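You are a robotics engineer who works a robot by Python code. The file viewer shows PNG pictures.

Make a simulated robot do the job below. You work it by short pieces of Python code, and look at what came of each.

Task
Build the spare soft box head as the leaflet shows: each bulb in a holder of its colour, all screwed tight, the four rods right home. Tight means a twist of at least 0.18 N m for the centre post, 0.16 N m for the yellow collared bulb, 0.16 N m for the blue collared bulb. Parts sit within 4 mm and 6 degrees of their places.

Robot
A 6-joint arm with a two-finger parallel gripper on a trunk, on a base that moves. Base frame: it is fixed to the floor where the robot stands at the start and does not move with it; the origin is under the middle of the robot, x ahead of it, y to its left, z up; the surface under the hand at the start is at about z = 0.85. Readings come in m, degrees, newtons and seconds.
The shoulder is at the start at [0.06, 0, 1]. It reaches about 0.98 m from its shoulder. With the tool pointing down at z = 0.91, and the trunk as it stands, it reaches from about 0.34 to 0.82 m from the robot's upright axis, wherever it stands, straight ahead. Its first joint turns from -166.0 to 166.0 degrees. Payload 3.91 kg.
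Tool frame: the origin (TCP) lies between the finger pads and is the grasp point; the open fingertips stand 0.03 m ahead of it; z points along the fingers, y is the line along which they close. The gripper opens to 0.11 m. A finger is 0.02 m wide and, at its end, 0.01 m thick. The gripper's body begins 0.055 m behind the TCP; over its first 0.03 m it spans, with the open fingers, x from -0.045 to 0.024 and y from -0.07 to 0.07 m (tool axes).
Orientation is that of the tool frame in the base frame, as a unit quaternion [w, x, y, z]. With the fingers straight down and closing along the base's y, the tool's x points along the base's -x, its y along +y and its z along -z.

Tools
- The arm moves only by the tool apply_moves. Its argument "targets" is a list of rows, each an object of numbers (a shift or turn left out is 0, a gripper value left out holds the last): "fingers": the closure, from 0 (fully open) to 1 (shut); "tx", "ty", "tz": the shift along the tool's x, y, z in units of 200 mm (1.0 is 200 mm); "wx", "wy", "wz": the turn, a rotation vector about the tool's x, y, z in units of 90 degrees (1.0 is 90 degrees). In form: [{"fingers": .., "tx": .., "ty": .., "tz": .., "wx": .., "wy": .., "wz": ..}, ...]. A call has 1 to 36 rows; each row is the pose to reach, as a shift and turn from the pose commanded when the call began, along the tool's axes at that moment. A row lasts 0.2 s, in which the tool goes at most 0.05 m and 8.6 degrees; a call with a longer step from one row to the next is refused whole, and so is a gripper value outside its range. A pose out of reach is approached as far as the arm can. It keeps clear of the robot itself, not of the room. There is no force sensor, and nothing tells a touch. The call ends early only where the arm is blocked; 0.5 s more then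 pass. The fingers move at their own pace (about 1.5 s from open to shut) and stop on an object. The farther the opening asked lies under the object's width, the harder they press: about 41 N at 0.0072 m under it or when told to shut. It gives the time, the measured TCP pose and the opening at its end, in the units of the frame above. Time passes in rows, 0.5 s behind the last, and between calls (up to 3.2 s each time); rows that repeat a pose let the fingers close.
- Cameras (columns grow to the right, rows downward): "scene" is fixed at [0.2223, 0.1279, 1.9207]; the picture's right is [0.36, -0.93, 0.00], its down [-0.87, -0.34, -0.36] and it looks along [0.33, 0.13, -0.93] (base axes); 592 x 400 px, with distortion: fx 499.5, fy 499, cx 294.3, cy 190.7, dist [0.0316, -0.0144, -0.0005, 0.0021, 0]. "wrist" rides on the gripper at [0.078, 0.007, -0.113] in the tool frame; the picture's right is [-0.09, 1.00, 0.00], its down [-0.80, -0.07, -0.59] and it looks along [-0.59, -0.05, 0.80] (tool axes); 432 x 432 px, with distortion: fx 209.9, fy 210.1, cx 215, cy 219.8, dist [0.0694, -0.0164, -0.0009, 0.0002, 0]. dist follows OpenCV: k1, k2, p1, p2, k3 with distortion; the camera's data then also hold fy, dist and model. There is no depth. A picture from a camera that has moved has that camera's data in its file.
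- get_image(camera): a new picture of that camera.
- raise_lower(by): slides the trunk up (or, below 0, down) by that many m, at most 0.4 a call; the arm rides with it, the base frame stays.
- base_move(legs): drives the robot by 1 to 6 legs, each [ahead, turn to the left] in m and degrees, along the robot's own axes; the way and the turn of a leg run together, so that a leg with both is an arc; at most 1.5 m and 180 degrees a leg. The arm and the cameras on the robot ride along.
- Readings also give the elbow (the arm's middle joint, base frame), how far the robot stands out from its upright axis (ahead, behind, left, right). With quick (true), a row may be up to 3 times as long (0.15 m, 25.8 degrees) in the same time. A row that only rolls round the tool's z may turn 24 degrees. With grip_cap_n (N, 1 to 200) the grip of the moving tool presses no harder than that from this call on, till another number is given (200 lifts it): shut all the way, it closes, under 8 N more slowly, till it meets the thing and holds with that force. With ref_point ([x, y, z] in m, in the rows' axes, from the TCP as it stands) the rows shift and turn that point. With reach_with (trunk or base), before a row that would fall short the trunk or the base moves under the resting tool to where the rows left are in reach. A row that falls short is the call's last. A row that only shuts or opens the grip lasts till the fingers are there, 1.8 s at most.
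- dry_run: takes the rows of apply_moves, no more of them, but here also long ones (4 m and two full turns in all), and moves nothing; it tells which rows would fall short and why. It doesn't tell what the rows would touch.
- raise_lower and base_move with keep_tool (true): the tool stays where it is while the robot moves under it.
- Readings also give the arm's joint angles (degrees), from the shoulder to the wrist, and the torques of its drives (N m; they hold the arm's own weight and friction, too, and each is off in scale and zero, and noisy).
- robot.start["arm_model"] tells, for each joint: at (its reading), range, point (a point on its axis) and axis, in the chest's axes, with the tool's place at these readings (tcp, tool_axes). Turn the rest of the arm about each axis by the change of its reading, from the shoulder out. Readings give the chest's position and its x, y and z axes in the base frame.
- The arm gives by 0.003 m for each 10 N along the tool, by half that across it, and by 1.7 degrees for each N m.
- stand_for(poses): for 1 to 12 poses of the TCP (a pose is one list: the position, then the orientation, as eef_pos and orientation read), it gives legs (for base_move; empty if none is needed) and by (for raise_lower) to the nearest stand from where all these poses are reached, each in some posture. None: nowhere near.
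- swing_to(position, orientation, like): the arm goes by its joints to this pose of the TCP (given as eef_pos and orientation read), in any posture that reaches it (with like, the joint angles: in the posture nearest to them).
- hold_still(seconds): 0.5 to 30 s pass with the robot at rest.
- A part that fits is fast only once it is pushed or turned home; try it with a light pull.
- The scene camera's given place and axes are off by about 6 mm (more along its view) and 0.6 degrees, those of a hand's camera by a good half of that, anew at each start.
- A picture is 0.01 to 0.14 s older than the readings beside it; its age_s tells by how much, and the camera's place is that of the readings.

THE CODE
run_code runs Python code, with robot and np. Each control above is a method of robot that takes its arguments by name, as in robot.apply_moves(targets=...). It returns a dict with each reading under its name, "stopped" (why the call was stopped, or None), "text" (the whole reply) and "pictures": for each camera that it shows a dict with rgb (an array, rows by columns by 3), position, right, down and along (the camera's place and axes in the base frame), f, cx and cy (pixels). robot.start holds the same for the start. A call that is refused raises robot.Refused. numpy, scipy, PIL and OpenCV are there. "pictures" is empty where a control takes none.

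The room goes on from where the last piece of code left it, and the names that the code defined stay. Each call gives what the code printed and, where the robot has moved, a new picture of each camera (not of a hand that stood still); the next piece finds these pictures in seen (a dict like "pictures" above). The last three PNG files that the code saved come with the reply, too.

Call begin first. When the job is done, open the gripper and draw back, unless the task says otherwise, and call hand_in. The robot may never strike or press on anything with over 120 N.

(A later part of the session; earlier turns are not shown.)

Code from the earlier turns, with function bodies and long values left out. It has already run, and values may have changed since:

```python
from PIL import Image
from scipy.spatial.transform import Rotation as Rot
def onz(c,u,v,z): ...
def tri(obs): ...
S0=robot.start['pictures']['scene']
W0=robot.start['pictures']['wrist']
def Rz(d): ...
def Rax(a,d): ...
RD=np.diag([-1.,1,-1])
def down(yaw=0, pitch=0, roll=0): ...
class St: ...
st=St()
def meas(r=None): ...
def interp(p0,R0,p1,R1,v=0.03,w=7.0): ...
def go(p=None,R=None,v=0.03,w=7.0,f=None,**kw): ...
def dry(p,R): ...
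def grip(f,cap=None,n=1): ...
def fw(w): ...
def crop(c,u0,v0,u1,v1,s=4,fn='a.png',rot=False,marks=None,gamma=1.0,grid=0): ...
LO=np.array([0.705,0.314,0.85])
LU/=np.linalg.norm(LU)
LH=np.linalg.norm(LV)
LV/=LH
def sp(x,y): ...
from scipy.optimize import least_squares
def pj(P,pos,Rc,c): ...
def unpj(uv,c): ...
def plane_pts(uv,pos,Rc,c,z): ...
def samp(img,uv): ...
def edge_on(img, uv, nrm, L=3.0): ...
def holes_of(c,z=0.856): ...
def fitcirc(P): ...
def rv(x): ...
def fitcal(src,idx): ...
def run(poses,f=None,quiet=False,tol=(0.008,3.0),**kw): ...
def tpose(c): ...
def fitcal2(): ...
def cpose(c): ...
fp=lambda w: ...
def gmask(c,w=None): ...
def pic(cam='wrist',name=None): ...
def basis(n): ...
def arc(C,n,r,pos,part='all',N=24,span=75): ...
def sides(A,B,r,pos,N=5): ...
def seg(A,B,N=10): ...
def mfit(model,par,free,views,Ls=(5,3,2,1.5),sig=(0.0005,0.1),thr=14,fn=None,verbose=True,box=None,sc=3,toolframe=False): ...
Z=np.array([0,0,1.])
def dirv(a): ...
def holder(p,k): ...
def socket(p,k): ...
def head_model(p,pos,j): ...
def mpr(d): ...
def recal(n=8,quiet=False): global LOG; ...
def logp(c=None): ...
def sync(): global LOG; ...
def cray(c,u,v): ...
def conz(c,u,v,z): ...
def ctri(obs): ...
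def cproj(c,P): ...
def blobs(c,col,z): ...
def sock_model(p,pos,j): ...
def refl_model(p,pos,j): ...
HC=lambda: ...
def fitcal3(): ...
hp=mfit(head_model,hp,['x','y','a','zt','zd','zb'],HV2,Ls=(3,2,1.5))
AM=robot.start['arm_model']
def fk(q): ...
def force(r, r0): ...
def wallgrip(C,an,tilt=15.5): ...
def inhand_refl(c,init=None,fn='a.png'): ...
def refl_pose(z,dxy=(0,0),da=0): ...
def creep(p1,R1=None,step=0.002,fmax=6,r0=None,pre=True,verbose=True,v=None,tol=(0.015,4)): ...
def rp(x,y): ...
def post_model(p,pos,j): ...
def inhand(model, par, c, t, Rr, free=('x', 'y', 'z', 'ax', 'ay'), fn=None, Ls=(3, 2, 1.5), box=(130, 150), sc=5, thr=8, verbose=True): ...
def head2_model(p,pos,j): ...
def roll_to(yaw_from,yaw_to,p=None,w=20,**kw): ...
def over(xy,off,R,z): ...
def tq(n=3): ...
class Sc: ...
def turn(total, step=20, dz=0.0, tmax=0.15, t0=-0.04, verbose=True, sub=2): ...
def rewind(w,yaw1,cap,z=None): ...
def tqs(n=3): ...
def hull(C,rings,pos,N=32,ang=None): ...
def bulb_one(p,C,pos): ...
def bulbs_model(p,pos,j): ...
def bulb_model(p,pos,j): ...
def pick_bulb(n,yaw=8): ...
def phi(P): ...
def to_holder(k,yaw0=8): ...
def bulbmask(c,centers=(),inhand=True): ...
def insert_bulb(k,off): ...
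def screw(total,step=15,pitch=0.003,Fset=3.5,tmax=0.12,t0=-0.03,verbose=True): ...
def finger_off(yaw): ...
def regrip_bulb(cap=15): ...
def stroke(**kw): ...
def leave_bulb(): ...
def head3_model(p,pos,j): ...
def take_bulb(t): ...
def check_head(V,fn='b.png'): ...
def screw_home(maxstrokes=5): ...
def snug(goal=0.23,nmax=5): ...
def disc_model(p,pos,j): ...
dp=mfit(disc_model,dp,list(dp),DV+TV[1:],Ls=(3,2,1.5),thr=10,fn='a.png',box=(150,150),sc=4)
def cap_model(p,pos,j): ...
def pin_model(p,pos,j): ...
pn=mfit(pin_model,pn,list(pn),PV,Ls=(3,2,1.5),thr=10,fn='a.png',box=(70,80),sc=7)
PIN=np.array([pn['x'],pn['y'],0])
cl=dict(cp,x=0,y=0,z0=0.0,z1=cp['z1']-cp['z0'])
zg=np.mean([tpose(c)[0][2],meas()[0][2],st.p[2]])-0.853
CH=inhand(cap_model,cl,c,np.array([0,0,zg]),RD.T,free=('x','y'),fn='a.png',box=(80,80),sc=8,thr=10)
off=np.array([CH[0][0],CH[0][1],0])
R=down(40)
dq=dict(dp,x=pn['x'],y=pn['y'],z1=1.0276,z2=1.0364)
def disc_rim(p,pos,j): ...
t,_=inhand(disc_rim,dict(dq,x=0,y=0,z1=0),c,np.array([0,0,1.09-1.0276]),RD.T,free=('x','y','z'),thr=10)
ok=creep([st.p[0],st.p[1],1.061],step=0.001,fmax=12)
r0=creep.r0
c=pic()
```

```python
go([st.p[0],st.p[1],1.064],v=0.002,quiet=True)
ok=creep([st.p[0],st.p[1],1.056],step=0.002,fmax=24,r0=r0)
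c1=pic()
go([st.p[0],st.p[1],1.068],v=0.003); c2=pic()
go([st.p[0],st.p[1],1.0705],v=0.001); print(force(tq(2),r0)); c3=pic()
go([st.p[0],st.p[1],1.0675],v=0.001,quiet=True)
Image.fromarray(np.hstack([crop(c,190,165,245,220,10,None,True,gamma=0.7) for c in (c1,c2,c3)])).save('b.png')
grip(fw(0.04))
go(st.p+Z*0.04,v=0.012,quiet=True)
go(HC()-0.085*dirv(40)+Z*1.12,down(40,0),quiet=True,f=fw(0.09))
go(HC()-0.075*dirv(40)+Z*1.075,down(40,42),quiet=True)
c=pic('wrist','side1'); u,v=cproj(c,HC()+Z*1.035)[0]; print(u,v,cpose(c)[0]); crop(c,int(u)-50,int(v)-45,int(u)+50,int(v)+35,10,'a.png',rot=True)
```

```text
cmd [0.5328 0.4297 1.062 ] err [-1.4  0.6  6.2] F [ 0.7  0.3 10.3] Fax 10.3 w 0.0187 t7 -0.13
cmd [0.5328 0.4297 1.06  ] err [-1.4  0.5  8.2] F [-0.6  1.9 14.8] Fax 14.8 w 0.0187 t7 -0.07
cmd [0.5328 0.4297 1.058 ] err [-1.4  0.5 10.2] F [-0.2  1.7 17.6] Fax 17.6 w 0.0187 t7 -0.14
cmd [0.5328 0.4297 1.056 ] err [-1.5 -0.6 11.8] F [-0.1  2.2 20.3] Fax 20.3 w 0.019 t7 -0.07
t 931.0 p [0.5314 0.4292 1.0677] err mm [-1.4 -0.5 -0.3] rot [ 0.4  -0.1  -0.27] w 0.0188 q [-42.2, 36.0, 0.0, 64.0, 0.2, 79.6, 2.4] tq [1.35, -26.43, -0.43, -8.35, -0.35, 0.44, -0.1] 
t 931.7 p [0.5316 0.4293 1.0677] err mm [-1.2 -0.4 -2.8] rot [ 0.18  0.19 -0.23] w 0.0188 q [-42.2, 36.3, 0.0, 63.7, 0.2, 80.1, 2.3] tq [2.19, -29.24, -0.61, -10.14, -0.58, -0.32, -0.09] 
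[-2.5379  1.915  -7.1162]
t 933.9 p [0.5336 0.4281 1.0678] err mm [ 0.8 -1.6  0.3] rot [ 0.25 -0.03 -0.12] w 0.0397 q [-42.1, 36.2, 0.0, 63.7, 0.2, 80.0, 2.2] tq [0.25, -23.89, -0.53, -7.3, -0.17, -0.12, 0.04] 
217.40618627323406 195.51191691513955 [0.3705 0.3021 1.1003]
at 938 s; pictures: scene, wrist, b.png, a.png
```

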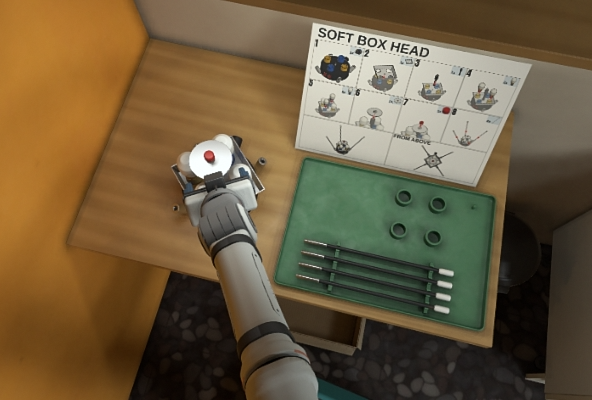

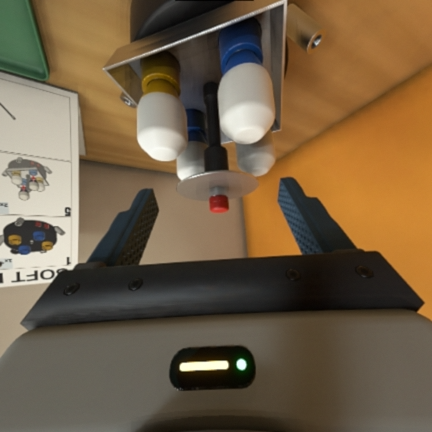

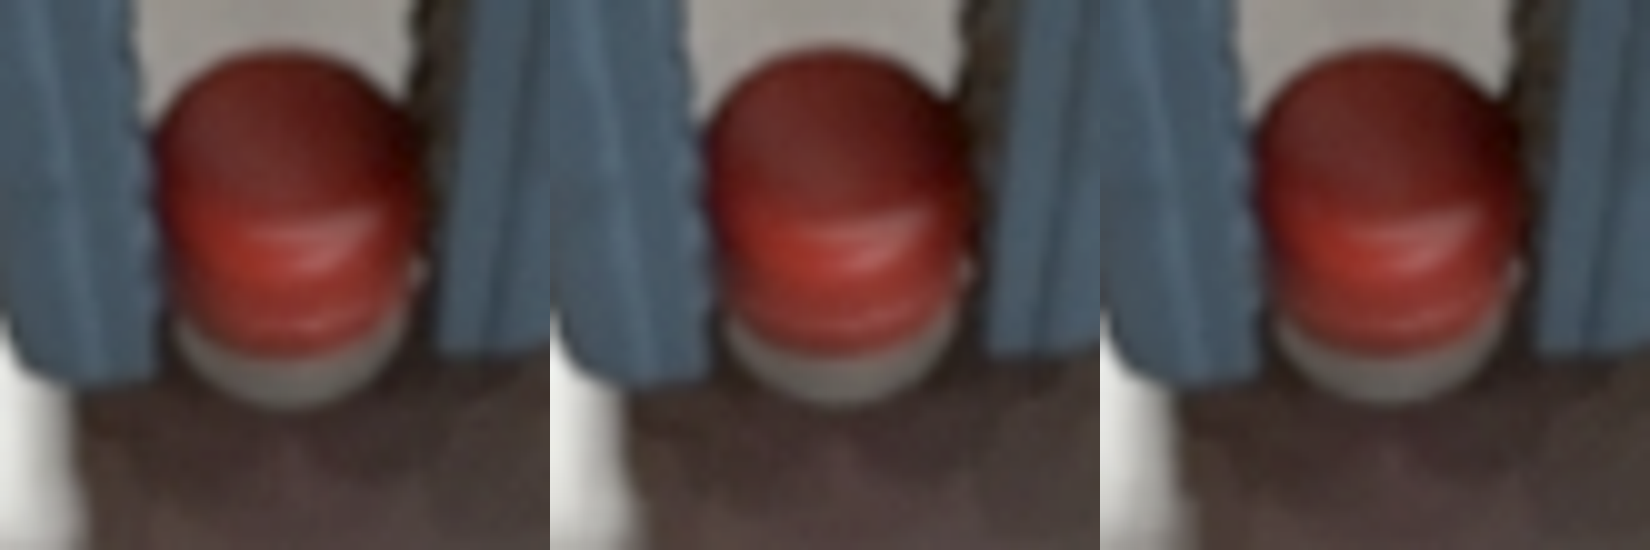

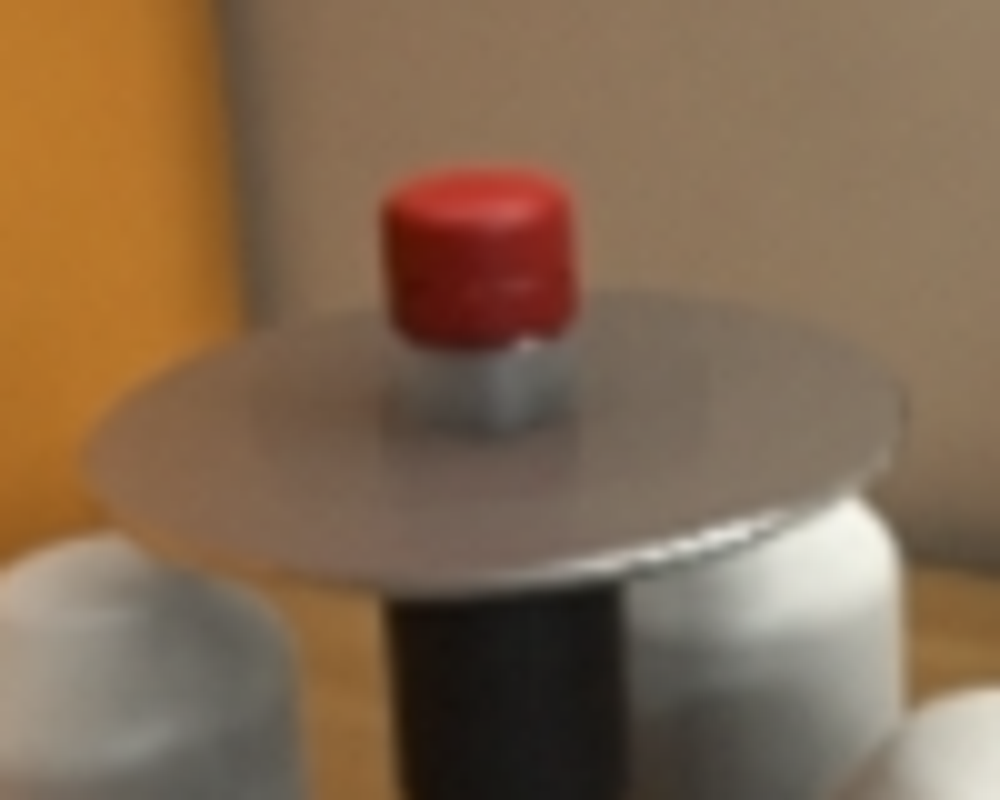

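```python
go(HC()-0.11*dirv(40)+Z*1.12,down(40,0),quiet=True)
go([0.48,0.20,1.05],down(60,0),quiet=True,f=0.0)
RV=[]
for p,yaw,pit in [([0.46,0.16,0.98],98,10),([0.47,0.17,0.98],8,10),([0.47,0.13,0.98],-82,0),([0.50,-0.07,0.98],-82,10),([0.50,-0.09,0.98],8,10),([0.49,0.04,1.06],8,0)]:
    go(p,down(yaw,pit),quiet=True); c=pic(); logp(c); RV.append(c)
recal(6)
ims=[crop(c,0,0,432,270,1.5,None,False,grid=50) for c in RV]
Image.fromarray(np.vstack([np.hstack(ims[:3]),np.hstack(ims[3:])])).save('a.png')
```

```text
recal 6 [-0.3 -0.7 -1. ] [ 0.21 -0.16  0.06]
at 955 s; pictures: scene, wrist, a.png
```

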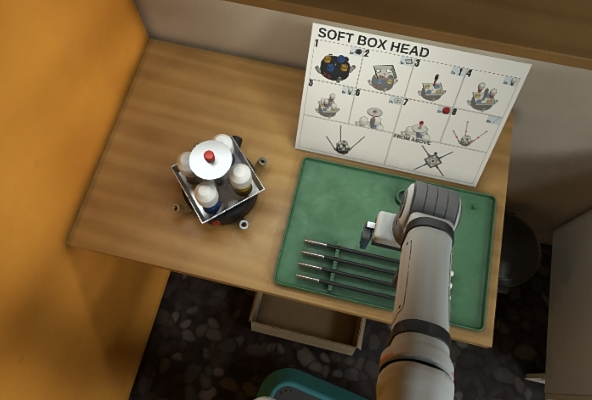

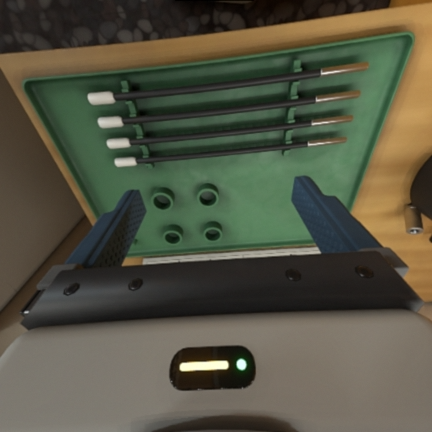

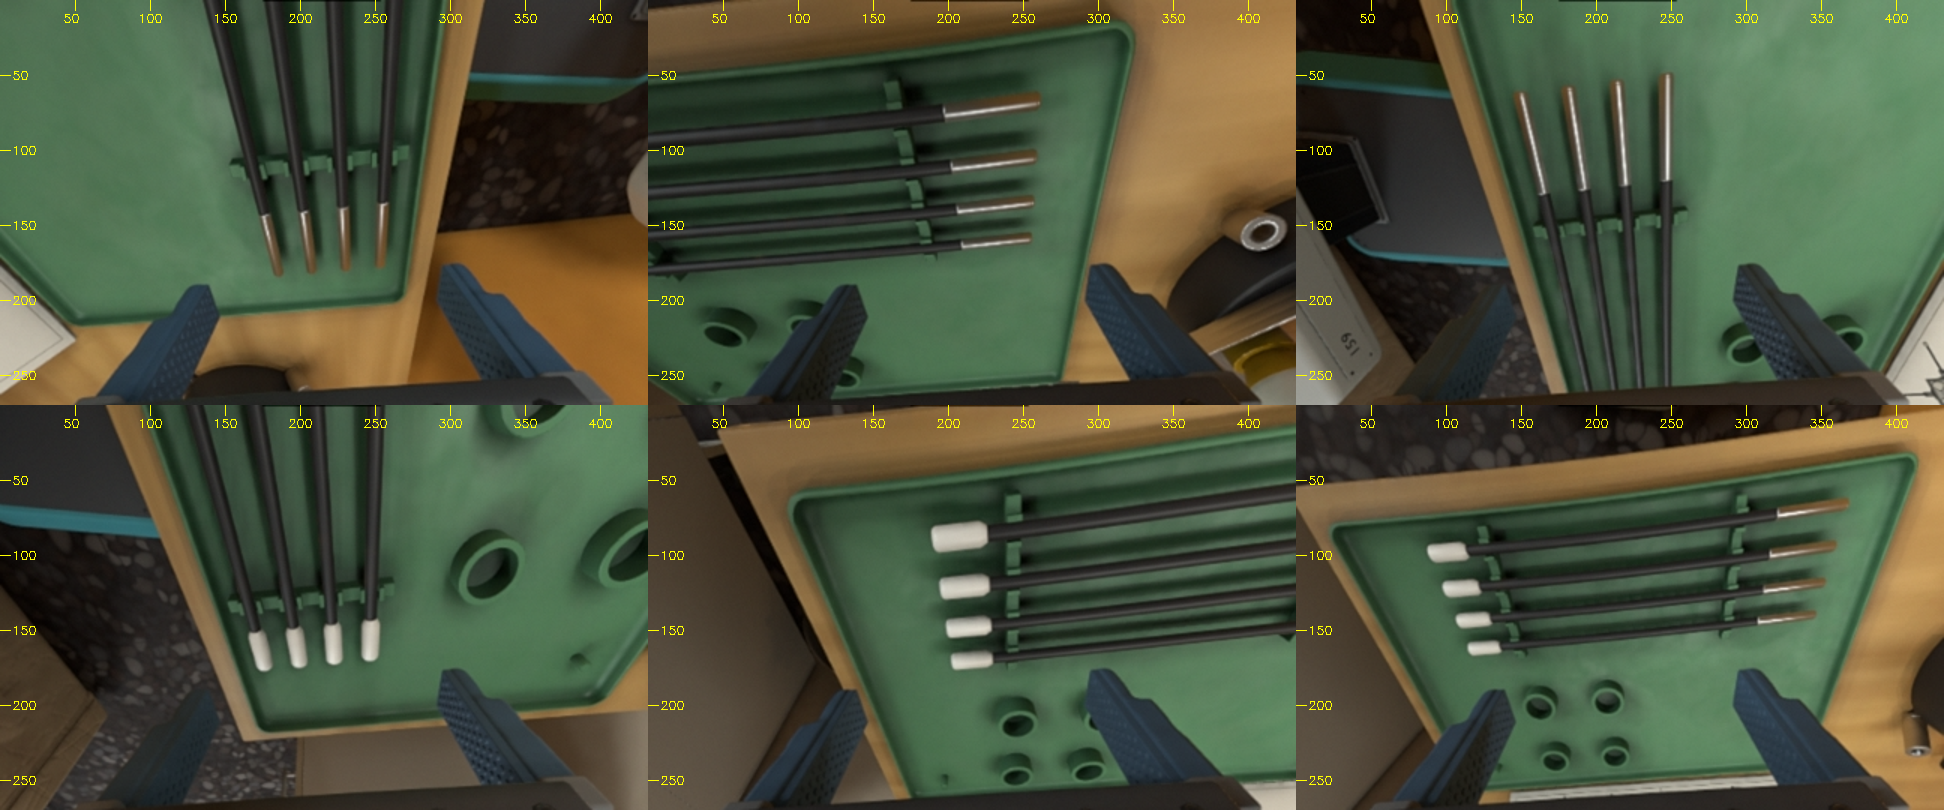

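```python
def tp_(i,x,y): return (RV[i],(x-648*(i%3))/1.5-.5,(y-405*(i//3))/1.5-.5)
tip0=ctri([tp_(0,381,267),tp_(1,1039,100),tp_(2,1520,93),tp_(5,1848,504)]); tip3=ctri([tp_(0,279,275),tp_(1,1031,238),tp_(2,1666,74),tp_(5,1815,615)])
j0=ctri([tp_(0,383,204),tp_(1,944,113),tp_(2,1545,194),tp_(5,1777,513)])
e0=ctri([tp_(3,265,667),tp_(4,932,538),tp_(5,1428,553)]); e3=ctri([tp_(3,370,657),tp_(4,951,661),tp_(5,1468,648)]); w0=ctri([tp_(3,257,635),tp_(4,987,534),tp_(5,1468,551)])
print(tip0,tip3,j0,e0,e3,w0,sep='\n')
def rod_geo(p,k):
    d=dirv(p['a']); n=dirv(p['a']-90)
    return np.array([p['x'],p['y'],p['z']])+n*p['s%d'%k]+d*p['l%d'%k],d   # tip, direction towards the tip
def rod_curves(p,T,d,pos):
    return [sides(T-d*0.003,T-d*(p['Lm']-0.003),p['rm'],pos,6),sides(T-d*(p['Lm']+0.003),T-d*(p['L']-p['Lc']-0.003),p['rr'],pos,24),sides(T-d*(p['L']-p['Lc']+.004),T-d*(p['L']-.004),p['rc'],pos,3),
      endarc(T,d,p['rm']*0.9,pos,1),endarc(T-d*p['Lm'],d,p['rm'],pos,0),endarc(T-d*p['L'],-d,p['rc']*0.85,pos,1),endarc(T-d*(p['L']-p['Lc']),d,p['rc']*0.85,pos,0)]
def endarc(C,d,r,pos,outer):
    # the part of an end circle that bounds the picture towards d (outer) or that faces the camera
    part='near' if (not outer or (pos-C)@d<0) else 'far'
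    return arc(C,d,r,pos,part,6,30)
def rods_model(p,pos,j):
    cs=[]
    for k in range(4): cs+=rod_curves(p,*rod_geo(p,k),pos)
    return cs
T0=tip0[0]; dd=T0-e0[0]; sp_=np.linalg.norm(tip3[0]-T0)/3
rq=dict(x=T0[0],y=T0[1],z=(T0[2]+e0[0][2])/2,a=np.degrees(np.arctan2(dd[1],dd[0])),L=np.linalg.norm(dd),Lm=np.linalg.norm(T0-j0[0]),Lc=np.linalg.norm(e0[0]-w0[0]),rm=0.004,rr=0.0045,rc=0.0065)
for k in range(4): rq['s%d'%k]=k*sp_; rq['l%d'%k]=0
rq=mfit(rods_model,rq,[k for k in rq if k not in('s0','l0')],RV,Ls=(2.5,2,1.5),thr=10,fn='a.png',box=(220,180),sc=2.8)
print(mpr(rq))
```

```text
(array([0.4122, 0.203 , 0.8707]), [0.2, 0.3, 0.4, 0.6])
(array([0.4898, 0.2149, 0.8699]), [0.5, 0.1, 0.1, 0.5])
(array([0.42  , 0.1542, 0.8708]), [0.8, 0.3, 1.0, 1.3])
(array([ 0.4598, -0.1138,  0.8687]), [0.9, 0.3, 1.2])
(array([ 0.5377, -0.1024,  0.8677]), [0.9, 0.4, 1.1])
(array([ 0.4561, -0.0838,  0.8712]), [1.9, 0.7, 1.4])
{'x': (np.float64(0.413), np.float64(0.29)), 'y': (np.float64(0.2035), np.float64(0.44)), 'z': (np.float64(0.87), np.float64(0.68)), 'a': (np.float64(98.52), np.float64(0.05)), 'L': (np.float64(0.3196), np.float64(0.75)), 'Lm': (np.float64(0.0499), np.float64(0.22)), 'Lc': (np.float64(0.0301), np.float64(0.22)), 'rm': (np.float64(0.0012), np.float64(0.07)), 'rr': (np.float64(0.0037), np.float64(0.04)), 'rc': (np.float64(0.0059), np.float64(0.09)), 's1': (np.float64(0.026), np.float64(0.1)), 'l1': (np.float64(0.0), np.float64(0.17)), 's2': (np.float64(0.0521), np.float64(0.17)), 'l2': (np.float64(0.0001), np.float64(0.17)), 's3': (np.float64(0.0781), np.float64(0.24)), 'l3': (np.float64(0.0001), np.float64(0.18))} n [125, 167, 201, 120, 182, 269] rms 0.48
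{'x': 0.413, 'y': 0.2035, 'z': 0.87, 'a': 98.5201, 'L': 0.3196, 'Lm': 0.0499, 'Lc': 0.0301, 'rm': 0.0012, 'rr': 0.0037, 'rc': 0.0059, 's0': 0.0, 'l0': 0.0, 's1': 0.026, 'l1': 0.0, 's2': 0.0521, 'l2': 0.0001, 's3': 0.0781, 'l3': 0.0001}
at 955 s; pictures: a.png
```

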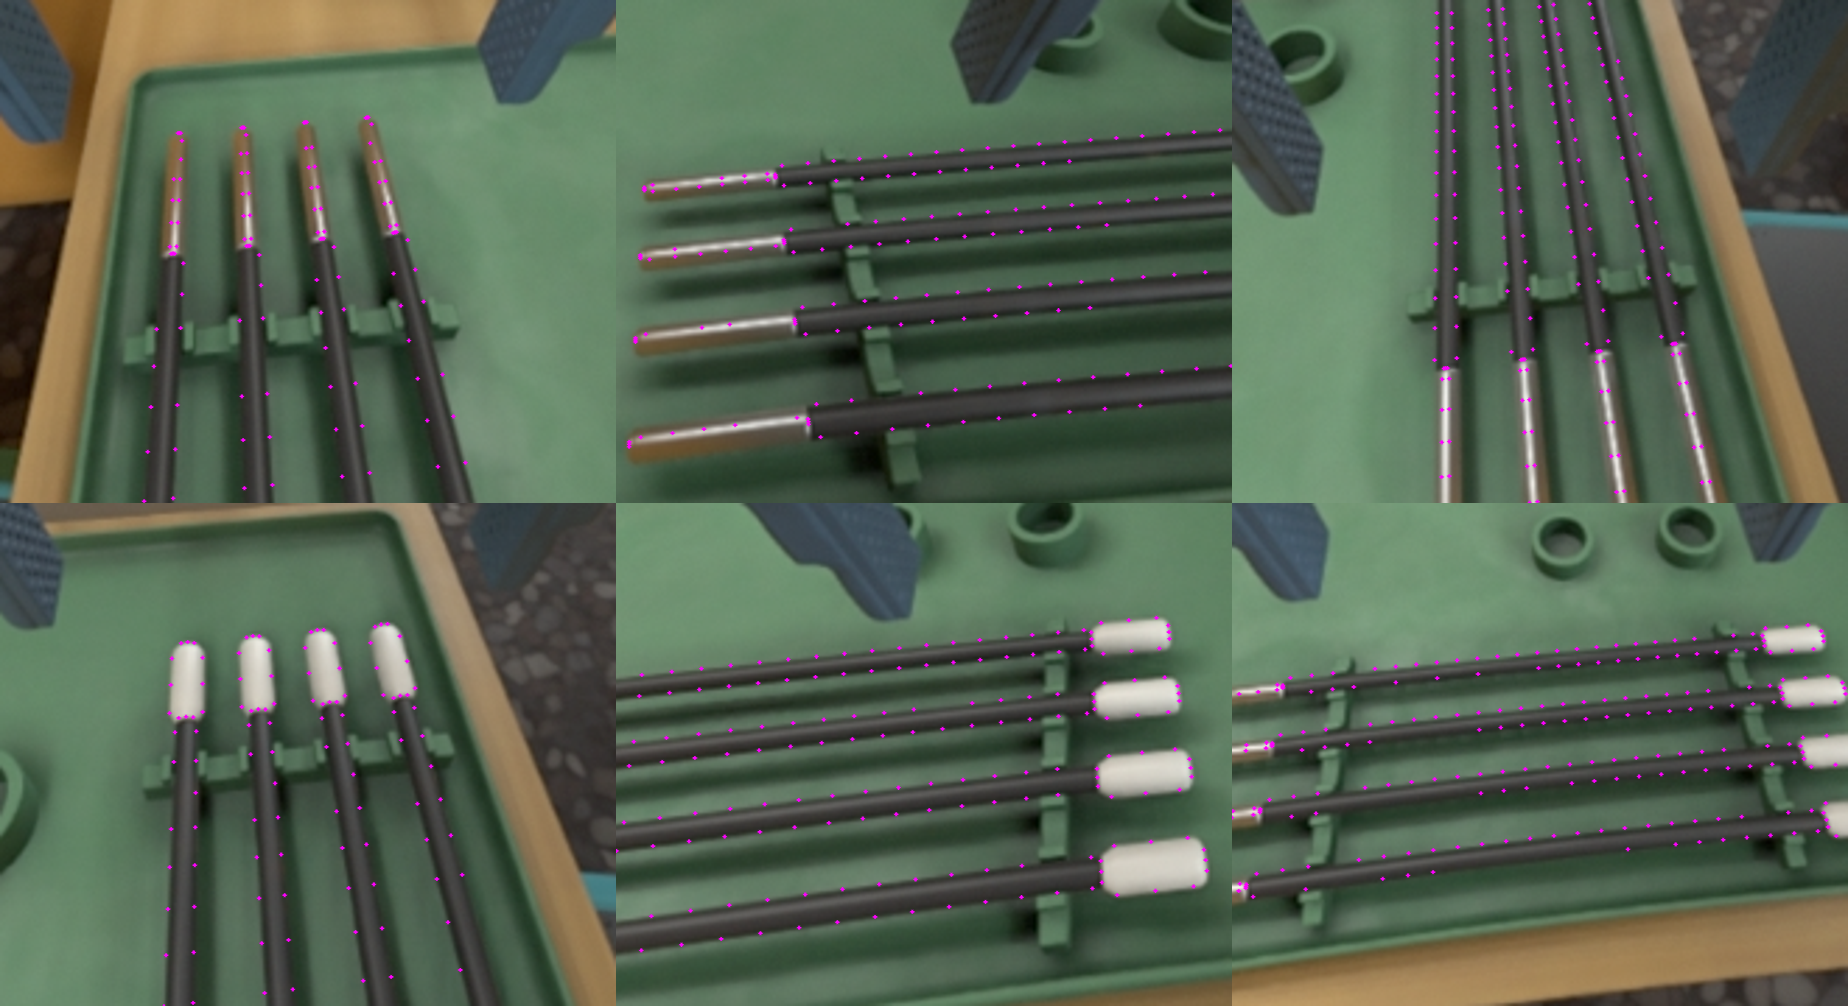

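```python
rq.update(x=0.4128,a=98.55,rm=0.0035,rr=0.004,rc=0.006,L=0.32,Lm=0.05,Lc=0.03,s1=0.026,s2=0.052,s3=0.078,l1=0,l2=0,l3=0)
hp.update(x=0.5324,y=0.4297,a=7.9,at=29.7)
TH=45; SG=0.145; Z0=0.0205
DT=np.array([np.sin(np.radians(TH)),0,np.cos(np.radians(TH))]); TIP=np.array([0,0,Z0])+SG*DT
CHEST=np.array(st.last['chest position'])
RNG=np.array(AM['range'])
def ik(p,R,q0):
    idx=[0,1,3,4,5,6]
    def res(x):
        q=np.zeros(7); q[idx]=x; a,b,_,_=fk(q); return np.r_[(a+CHEST-p)*10,Rot.from_matrix(b@R.T).as_rotvec()]
    s=least_squares(res,np.array(q0)[idx],x_scale=10); q=np.zeros(7); q[idx]=s.x
    return q,np.linalg.norm(s.fun)
def dseg(P,A,B):
    t=np.clip((P-A)@(B-A)/((B-A)@(B-A)),0,1); return np.linalg.norm(P-A-np.outer(t,B-A),axis=1)
def dcyl(P,C,r,z0,z1):
    dr=np.hypot(P[:,0]-C[0],P[:,1]-C[1])-r; dz=np.maximum(z0-P[:,2],P[:,2]-z1); return np.where((dr>0)&(dz>0),np.hypot(dr,dz),np.maximum(dr,dz))
RODS_IN=[]
def env(P):
    a=P@dirv(8.3); b=P@dirv(98.3); C=HC()
    d=dict(table=P[:,2]-0.853,wall=0.652-b,back=0.955-a,shelf=np.where(a<0.635,np.hypot(0.635-a,np.maximum(1.44-P[:,2],0)),1.44-P[:,2]),cab=b+0.40,
      body=dcyl(P,C,0.08,0.85,0.912),disc=dcyl(P,C,0.042,1.025,1.028),cap=dcyl(P,C,0.0125,0.91,1.051))
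    Q=(P-C)@Rz(hp['a']+45); dd=np.c_[np.abs(Q[:,:2])-0.074,np.abs(P[:,2]-0.924)-0.013]; d['refl']=np.linalg.norm(np.maximum(dd,0),axis=1)+np.minimum(dd.max(1),0)
    d['bulb']=np.min([dcyl(P,holder(hp,k),0.022,0.93,1.004) for k in range(4)],0)
    q=P-LO; u=np.clip(q@LU,0,0.425); v=np.clip(q@LV,0,LH); d['leaf']=np.linalg.norm(q-np.outer(u,LU)-np.outer(v,LV),axis=1)
    for k in RODS_IN:
        M,n=socket(hp,k); d['rod%d'%k]=dseg(P,M,M+n*0.285)-0.006
    return d
def box(x0,x1,y0,y1,z0,z1,n=(3,7,3)): return np.array([[x,y,z] for x in np.linspace(x0,x1,n[0]) for y in np.linspace(y0,y1,n[1]) for z in np.linspace(z0,z1,n[2])])
HB=box(-.045,.028,-.075,.075,-.125,-.055,(4,9,4)); FB=box(-.01,.01,-.025,.025,-.05,.03,(2,3,6))
def clearance(p,R,q,rod=True):
    _,_,ax,pt=fk(q); pt=pt+CHEST; t=np.linspace(0,1,14)[:,None]
    parts=dict(hand=(HB@R.T+p,0),fing=(FB@R.T+p,0),cam=(np.array([[0.087,0.007,-0.122],[0.06,0.005,-0.125]])@R.T+p,0.025),wrist=(p+R[:,2]*(-0.13-0.077*t),0.05),wj=(pt[5][None],0.07),fore=(pt[3]+(pt[5]-pt[3])*t,0.055),upper=(pt[1]+(pt[3]-pt[1])*t,0.07))
    out=[]
    if rod:
        RP=(TIP-DT*0.32*np.linspace(0,1,33)[:,None])@R.T+p; parts['rod']=(RP,0.005)
        out+=[(dseg(RP,pt[3],pt[5]).min()-0.06,'rod-forearm'),(dseg(RP,pt[1],pt[3]).min()-0.075,'rod-upper')]
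    for n,(P,r) in parts.items():
        for k,d in env(P).items(): out.append((d.min()-r,n+'-'+k))
    return sorted(out)
def check(path,rod=True,top=4,q0=None,skip=()):
    q=np.array(st.last['joint angles'] if q0 is None else q0); worst={}; qs=[]; emax=0
    for p,R in path:
        q,e=ik(p,R,q); qs.append(q); emax=max(emax,e)
        for d,n in clearance(p,R,q,rod):
            if n not in skip: worst[n]=min(worst.get(n,9),d)
    qs=np.array(qs); lim=np.minimum(qs-RNG[:,0],RNG[:,1]-qs)[:,[0,1,3,4,5,6]].min(0)
    w=sorted(worst.items(),key=lambda x:x[1])
    print('ikerr %.3f'%emax,'limit margin',np.round(lim),'min|q6| %.0f'%np.abs(qs[:,5]).min(),'qend',np.round(qs[-1]),[(n,round(float(d),3)) for n,d in w[:top]])
    return qs[-1],min(w[0][1],9 if emax<0.01 and lim.min()>1 else -1)
def pick_pose(k):
    T,d=rod_geo(rq,k); R=down(rq['a']-180,-(90-TH)); return T-R@TIP,R
def ins_pose(k,h,psi=0,tip=None,dt=None,lat=(0,0,0)):
    # tip h above the mouth along the socket's axis
    tip=TIP if tip is None else tip; dt=DT if dt is None else dt
    M,n=socket(hp,k); R=down(hp['a']+45+90*k,TH-hp['at']); R=Rax(n,psi)@R
    v=np.cross(R@dt,-n); s=np.linalg.norm(v)
    if s>1e-9: R=Rax(v,np.degrees(np.arcsin(s)))@R
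    return M+n*h+np.array(lat)-R@tip,R
p,R=pick_pose(0); print(p,R@DT)
for k in (0,3): p,R=pick_pose(k); check(interp(st.p,st.R,p,R,0.05,10),rod=False)
for k,psis,q7 in [(0,[0],-10),(1,[0,-15],-95),(3,[0],70),(2,[25,35],140),(2,[-35],-150)]:
    for psi in psis:
        print(k,psi,end=' '); check([ins_pose(k,h,psi) for h in (0.04,0,-0.05)],q0=[-40,30,0,80,0,70,q7],skip=('rod-table','rod-body'))
```

```text
[0.4365 0.0458 0.8845] [-0.1487  0.9889  0.    ]
ikerr 0.000 limit margin [150.  92.  20. 115.  49. 143.] min|q6| 59 qend [ 14.  26.   0. 127.  49.  59.  29.] [('fing-table', 0.003), ('hand-table', 0.039), ('wrist-table', 0.073), ('upper-table', 0.076)]
ikerr 0.000 limit margin [154.  86.  33. 115.  48. 136.] min|q6| 62 qend [ 10.  32.   0. 114.  49.  62.  36.] [('fing-table', 0.003), ('hand-table', 0.039), ('wrist-table', 0.073), ('upper-table', 0.076)]
0 0 ikerr 0.222 limit margin [120.  38. -13. 162.  19. 163.] min|q6| 77 qend [-44.  80.   0. -11.   2.  96.  -9.] [('cam-cap', 0.024), ('fore-cap', 0.03), ('rod-refl', 0.031), ('fore-disc', 0.036)]
1 0 ikerr 0.000 limit margin [109.  81.  64. 148.  36.  74.] min|q6| 70 qend [-51.  37.   0.  74.  16.  70. -98.] [('cam-cap', 0.024), ('rod-refl', 0.031), ('cam-disc', 0.042), ('rod-bulb', 0.06)]
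1 -15 ikerr 0.000 limit margin [108.  87.  62. 146.  51.  83.] min|q6| 55 qend [-51.  31.   0.  85.  18.  55. -89.] [('rod-refl', 0.031), ('cam-cap', 0.039), ('cam-disc', 0.042), ('rod-bulb', 0.06)]
3 0 ikerr 0.000 limit margin [130.  74.  47. 148.  34.  96.] min|q6| 69 qend [-34.  42.   0.  64. -16.  69.  76.] [('cam-cap', 0.024), ('rod-refl', 0.031), ('cam-disc', 0.042), ('rod-bulb', 0.06)]
2 25 ikerr 0.000 limit margin [117.  95.  46. 144.  37.   9.] min|q6| 70 qend [-47.  23.   0.  99. -20.  70. 163.] [('rod-refl', 0.031), ('cam-disc', 0.045), ('cam-cap', 0.049), ('hand-disc', 0.059)]
2 35 ikerr 0.000 limit margin [114.  95.  43. 137.  40.  10.] min|q6| 67 qend [-50.  21.   0. 103. -27.  67. 162.] [('rod-refl', 0.031), ('hand-disc', 0.053), ('cam-disc', 0.057), ('cam-bulb', 0.059)]
2 -35 ikerr 0.000 limit margin [133.  92.  51. 145.  29.  -9.] min|q6| 78 qend [ -31.   26.    0.   94.   19.   78. -181.] [('rod-refl', 0.031), ('rod-forearm', 0.038), ('hand-disc', 0.053), ('rod-bulb', 0.06)]
at 955 s; pictures: none, as the robot has not moved
```

```python
C0=CHEST.copy()
for up in (0.12,0.17):
    CHEST=C0+Z*up; print('up',up)
    for k in (0,3): check([pick_pose(k)],rod=False,q0=[14,26,0,127,49,59,29])
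    for k,psis,q7 in [(0,[0],-10),(1,[0],-95),(3,[0],70),(2,[20,30],140)]:
        for psi in psis:
            print(k,psi,end=' '); check([ins_pose(k,h,psi) for h in (-0.05,0,0.025)],q0=[-40,40,0,70,0,70,q7],skip=('rod-table','rod-body'))
CHEST=C0
```

```text
up 0.12
ikerr 0.000 limit margin [150.  75.  21. 105.  65. 159.] min|q6| 50 qend [ 14.  43.   0. 126.  59.  50.  13.] [('fing-table', 0.003), ('hand-table', 0.039), ('wrist-table', 0.073), ('wj-table', 0.106)]
ikerr 0.000 limit margin [154.  71.  34. 108.  61. 148.] min|q6| 54 qend [ 10.  47.   0. 113.  56.  54.  24.] [('fing-table', 0.003), ('hand-table', 0.039), ('wrist-table', 0.073), ('wj-table', 0.106)]
0 0 ikerr 0.038 limit margin [120.  44.   9. 161.  37. 162.] min|q6| 57 qend [-44.  74.   0.  11.   2.  78.  -9.] [('cam-cap', 0.024), ('rod-refl', 0.031), ('cam-disc', 0.042), ('rod-bulb', 0.06)]
1 0 ikerr 0.000 limit margin [110.  74.  66. 146.  52.  70.] min|q6| 57 qend [-54.  40.   0.  79.  17.  63. -97.] [('cam-cap', 0.024), ('rod-refl', 0.031), ('cam-disc', 0.042), ('rod-bulb', 0.06)]
3 0 ikerr 0.000 limit margin [130.  69.  63. 146.  52.  91.] min|q6| 56 qend [-31.  47.   0.  65. -16.  63.  75.] [('cam-cap', 0.024), ('rod-refl', 0.031), ('cam-disc', 0.042), ('rod-bulb', 0.06)]
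2 20 ikerr 0.000 limit margin [118.  86.  38. 145.  53.   3.] min|q6| 57 qend [-46.  23.   0. 109. -18.  62. 167.] [('rod-refl', 0.031), ('cam-cap', 0.04), ('cam-disc', 0.042), ('hand-bulb', 0.06)]
2 30 ikerr 0.000 limit margin [115.  86.  36. 137.  56.   2.] min|q6| 54 qend [-48.  22.   0. 111. -25.  59. 167.] [('rod-refl', 0.031), ('cam-disc', 0.05), ('hand-disc', 0.056), ('cam-bulb', 0.059)]
up 0.17
ikerr 0.000 limit margin [150.  67.  24. 102.  67. 164.] min|q6| 48 qend [ 14.  51.   0. 123.  62.  48.   8.] [('fing-table', 0.003), ('hand-table', 0.039), ('wrist-table', 0.073), ('wj-table', 0.106)]
ikerr 0.000 limit margin [154.  64.  37. 106.  63. 153.] min|q6| 52 qend [ 10.  54.   0. 110.  58.  52.  19.] [('fing-table', 0.003), ('hand-table', 0.039), ('wrist-table', 0.073), ('wj-table', 0.106)]
0 0 ikerr 0.004 limit margin [120.  40.   9. 161.  39. 161.] min|q6| 52 qend [-44.  78.   0.  11.   2.  76.  -9.] [('cam-cap', 0.024), ('rod-refl', 0.031), ('cam-disc', 0.042), ('rod-bulb', 0.06)]
1 0 ikerr 0.000 limit margin [110.  70.  64. 144.  58.  67.] min|q6| 52 qend [-54.  43.   0.  81.  18.  57. -99.] [('cam-cap', 0.024), ('rod-refl', 0.031), ('cam-disc', 0.042), ('rod-bulb', 0.06)]
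3 0 ikerr 0.000 limit margin [130.  66.  66. 145.  57.  89.] min|q6| 51 qend [-31.  50.   0.  68. -17.  58.  77.] [('cam-cap', 0.024), ('rod-refl', 0.031), ('cam-disc', 0.042), ('rod-bulb', 0.06)]
2 20 ikerr 0.000 limit margin [118.  81.  36. 144.  60.   0.] min|q6| 51 qend [-46.  27.   0. 111. -19.  55. 169.] [('rod-refl', 0.031), ('cam-cap', 0.04), ('cam-disc', 0.042), ('hand-bulb', 0.06)]
2 30 ikerr 0.000 limit margin [115.  81.  33. 135.  62.  -1.] min|q6| 49 qend [-48.  26.   0. 114. -27.  53. 170.] [('rod-refl', 0.031), ('cam-disc', 0.05), ('hand-disc', 0.056), ('cam-bulb', 0.059)]
at 955 s; pictures: none, as the robot has not moved
```

```python
S1=pic('scene'); crop(S1,220,260,420,400,5,'a.png',grid=20)
print(tri([(S0,*sp(626,800)),(W0,770/3,158/3)]))
for u,v in [(130,42),(190,35)]: print('base front',[onz(W0,u,v,z) for z in (0.05,0.2)])
CHEST=C0+np.array([0.07,0,0.08])
for k in (0,3): check([pick_pose(k)],rod=False,q0=[14,26,0,127,49,59,29])
check([ins_pose(0,h,0) for h in (-0.05,0,0.03)],q0=[-40,40,0,70,0,70,-10],skip=('rod-table','rod-body'))
CHEST=C0
```

```text
(array([0.3246, 0.2935, 0.4565]), [13.3, 13.3])
base front [array([ 0.2394, -0.1979,  0.05  ]), array([ 0.2497, -0.1535,  0.2   ])]
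base front [array([0.237 , 0.0609, 0.05  ]), array([0.2476, 0.0731, 0.2   ])]
ikerr 0.000 limit margin [147.  84.   9. 106.  66. 162.] min|q6| 49 qend [ 17.  34.   0. 138.  58.  49.  10.] [('fing-table', 0.003), ('hand-table', 0.039), ('wrist-table', 0.073), ('wj-table', 0.106)]
ikerr 0.000 limit margin [152.  81.  21. 107.  62. 153.] min|q6| 53 qend [ 12.  37.   0. 126.  57.  53.  19.] [('fing-table', 0.003), ('hand-table', 0.039), ('wrist-table', 0.073), ('wj-table', 0.106)]
ikerr 0.000 limit margin [116.  63.  39. 162.  47. 166.] min|q6| 51 qend [-48.  55.   0.  41.   1.  68.  -5.] [('cam-cap', 0.024), ('rod-refl', 0.031), ('cam-disc', 0.042), ('rod-bulb', 0.06)]
at 955 s; pictures: a.png
```

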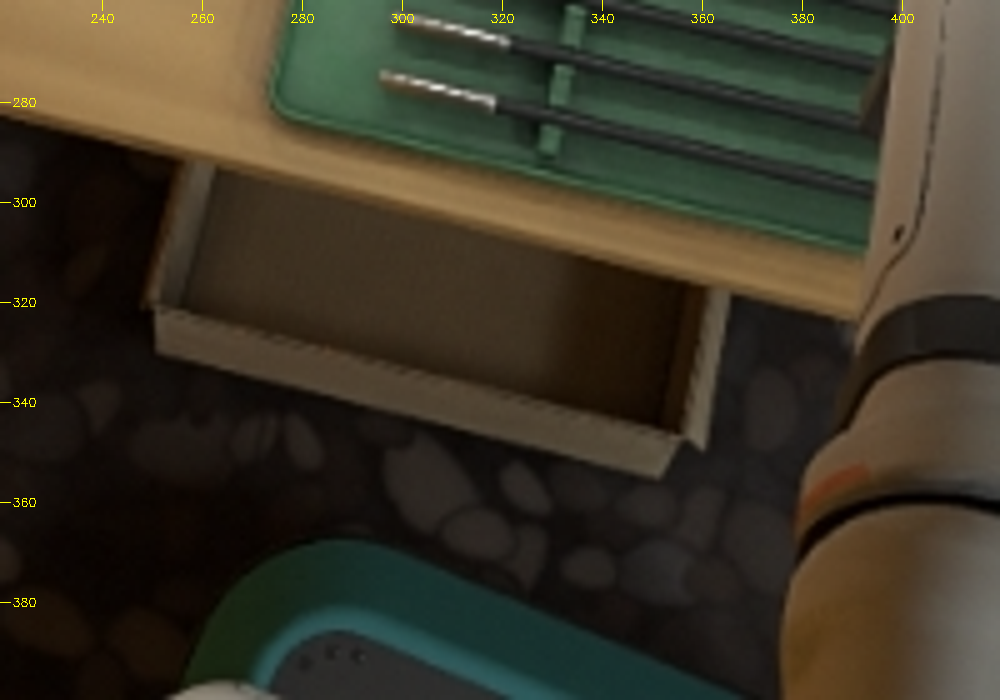

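```python
print(tri([(S1,250.5,330),(W0,768/3,155/3)]),tri([(S1,351,355),(W0,522/3,228/3)]),tri([(S1,250,320),(W0,775/3,178/3)]),tri([(S1,356,346),(W0,522/3,250/3)]))
for z in (0.1,0.2,0.3,0.4): print(z,onz(S1,250.5,330,z),onz(S1,351,355,z),onz(W0,768/3,155/3,z),onz(W0,522/3,228/3,z))
for u,v in [(290,367),(320,378),(350,393)]: print(onz(S1,u,v,0.2),onz(S1,u,v,0.05))
for dx,up in [(0.04,0.12),(0.05,0.12),(0.0,0.12)]:
    CHEST=C0+np.array([dx,0,up]); check([ins_pose(0,h,0) for h in (-0.05,0,0.02)],q0=[-40,40,0,70,0,70,-10],skip=('rod-table','rod-body'))
CHEST=C0
```

```text
(array([0.317 , 0.32  , 0.1979]), [2.4, 2.4]) (array([ 0.3636, -0.014 ,  0.193 ]), [2.4, 2.4]) (array([0.342 , 0.328 , 0.2274]), [5.7, 5.7]) (array([ 0.3892, -0.0155,  0.2264]), [6.5, 6.5])
0.1 [0.3237 0.3331 0.1   ] [ 0.3735 -0.0229  0.1   ] [0.3151 0.3327 0.1   ] [ 0.365  -0.0278  0.1   ]
0.2 [0.3181 0.3219 0.2   ] [ 0.3652 -0.0147  0.2   ] [0.3157 0.3176 0.2   ] [ 0.3613 -0.0116  0.2   ]
0.3 [0.3125 0.3106 0.3   ] [ 0.3569 -0.0064  0.3   ] [0.3163 0.3026 0.3   ] [0.3576 0.0045 0.3   ]
0.4 [0.307  0.2993 0.4   ] [0.3486 0.0019 0.4   ] [0.3169 0.2875 0.4   ] [0.3539 0.0207 0.4   ]
[0.2582 0.1573 0.2   ] [0.2614 0.1599 0.05  ]
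[0.2625 0.0554 0.2   ] [0.266  0.0491 0.05  ]
[ 0.2556 -0.0485  0.2   ] [ 0.2585 -0.0639  0.05  ]
ikerr 0.000 limit margin [118.  57.  37. 162.  50. 164.] min|q6| 51 qend [-46.  61.   0.  39.   2.  65.  -7.] [('cam-cap', 0.024), ('rod-refl', 0.031), ('cam-disc', 0.042), ('rod-bulb', 0.06)]
ikerr 0.000 limit margin [117.  59.  41. 162.  52. 164.] min|q6| 49 qend [-47.  59.   0.  43.   2.  63.  -7.] [('cam-cap', 0.024), ('rod-refl', 0.031), ('cam-disc', 0.042), ('rod-bulb', 0.06)]
ikerr 0.024 limit margin [120.  44.   9. 161.  37. 162.] min|q6| 57 qend [-44.  74.   0.  11.   2.  78.  -9.] [('cam-cap', 0.024), ('rod-refl', 0.031), ('cam-disc', 0.042), ('rod-bulb', 0.06)]
at 955 s; pictures: none, as the robot has not moved
```

```python
r=robot.raise_lower(by=0.12); st.last=r; print(r['text'])
r=robot.base_move(legs=[[0.04,0]]); st.last=r; print(r['text'])
sync(); CHEST=np.array(st.last['chest position'])
```

```text
clock: 957.2
eef_pos: [0.4925, 0.0401, 1.1789]
orientation: [0.001, -0.07, 0.998, 0.001]
grip_width: 0.1097
joint angles: [-5.1, 6.7, 0.0, 109.3, 0.2, 63.8, -3.1]
joint torques: [0.57, -13.37, -0.79, -7.14, -0.04, -0.1, -0.04]
elbow: [0.1453, 0.0092, 1.5136]
trunk travel left (down, up): [-0.545, 0.065]
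robot x, y, heading: [0.0045, 0.0037, -0.0]
stands out: [0.539, 0.26, 0.263, 0.263]
chest position: [-0.0004, -0.0002, 1.1195]
chest axes: [[1.0, 0.0, 0.0], [0.0, 1.0, -0.0001], [0.0, 0.0001, 1.0]]
clock: 958.4
eef_pos: [0.5335, 0.0401, 1.18]
orientation: [0.001, -0.07, 0.998, 0.001]
grip_width: 0.1097
joint angles: [-5.1, 6.7, 0.0, 109.3, 0.2, 63.9, -3.1]
joint torques: [0.8, -13.4, -0.7, -7.25, -0.05, -0.06, -0.07]
elbow: [0.1849, 0.0086, 1.5113]
trunk travel left (down, up): [-0.545, 0.065]
robot x, y, heading: [0.0402, -0.0008, 0.2]
stands out: [0.539, 0.26, 0.263, 0.263]
chest position: [0.0401, 0.0003, 1.1202]
chest axes: [[1.0, 0.0, -0.0007], [0.0, 1.0, 0.0], [0.0007, 0.0, 1.0]]
at 958 s; pictures: scene, wrist
```

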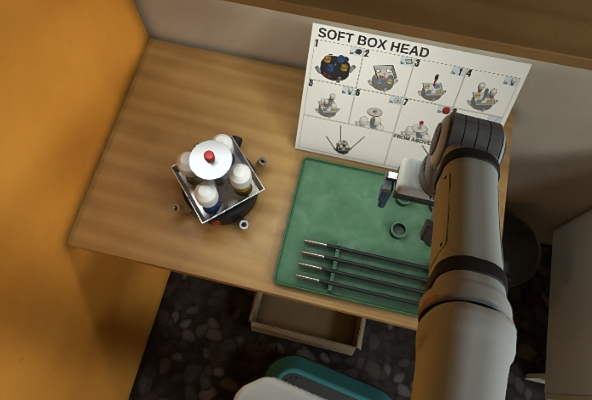

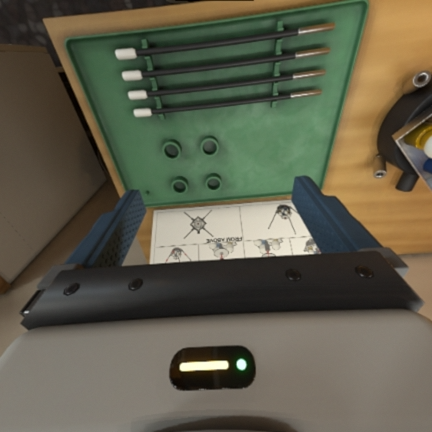

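```python
def safe_go(wps,rod=False,minc=0.015,skip=(),v=0.03,w=7.0,f=None,quiet=True):
    path=[]; p0,R0=st.p,st.R
    for p,R in wps: path+=interp(p0,R0,p,R,v,w); p0,R0=np.array(p,float),R
    import io,contextlib
    buf=io.StringIO()
    with contextlib.redirect_stdout(buf): q,m=check(path,rod=rod,skip=skip)
    if m<minc or not quiet: print(buf.getvalue().strip())
    assert m>=minc,'path too close'
    return run(path,f=f,quiet=True)
def visible(P,pos):
    t=np.linspace(0.03,0.9,60)[:,None]; Q=P+(pos-P)*t; d=env(Q)
    return min(d[k].min() for k in d if k in('body','disc','cap','refl','bulb') or k.startswith('rod'))>0.004
def socks_model(p,pos,j):
    cs=[]
    for k in range(4):
        if k not in socks_model.vis[j]: continue
        M,n=socket(p,k); view=(pos-M)/np.linalg.norm(pos-M)
        cs+=[arc(M,n,p['so'],pos,'all')]
        if k not in RODS_IN: cs+=[arc(M,n,p['si'],pos,'all',16)]
        if view@n<0.9: cs+=[sides(M-n*0.02,M-n*0.004,p['so'],pos,4)]
    return cs
def fit_socks(V,free=('x','y','a'),fn='a.png',box=(300,240),sc=2,Ls=(3,2,1.5),ks=range(4)):
    global RODS_IN
    keep=RODS_IN; vis=[]
    for c in V:
        pos=cpose(c)[0]; l=[]
        for k in ks:
            RODS_IN=[i for i in keep if i!=k]; M,n=socket(hp,k)
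            if k not in keep and visible(M,pos) and (pos-M)@n/np.linalg.norm(pos-M)>0.35: l.append(k)
        vis.append(l)
    RODS_IN=keep; V=[c for c,l in zip(V,vis) if l]; socks_model.vis=[l for l in vis if l]; print(vis)
    return mfit(socks_model,hp,list(free),V,Ls=Ls,fn=fn,box=box,sc=sc,thr=10)
SV=[]
safe_go([([0.53,0.15,1.10],down(8))],f=fw(0.11))
for p,R in [(HC()+0.12*dirv(280)+Z*1.03,down(98,10)),(HC()+0.12*dirv(340)+Z*1.03,down(120,5)),(HC()+0.13*dirv(20)+Z*1.04,down(120,0))]:
    safe_go([(p,R)]); c=pic(); logp(c); SV.append(c)
p,R=ins_pose(0,0.01)
safe_go([(st.p+Z*0.02,down(53,10)),(p,R)]); c=pic(); logp(c); SV.append(c)
recal(4)
q=fit_socks(SV,('x','y','a','zs'))
```

```text
recal 4 [-2.3 -0.   0.7] [ 0.02 -0.02  0.07]
[[2, 3], [0, 2, 3], [0, 3], [0]]
{'x': (np.float64(0.5327), np.float64(0.35)), 'y': (np.float64(0.4299), np.float64(0.36)), 'a': (np.float64(7.69), np.float64(0.09)), 'zs': (np.float64(0.8971), np.float64(0.46))} n [85, 111, 79, 18] rms 0.56
at 969 s; pictures: scene, wrist, a.png
```

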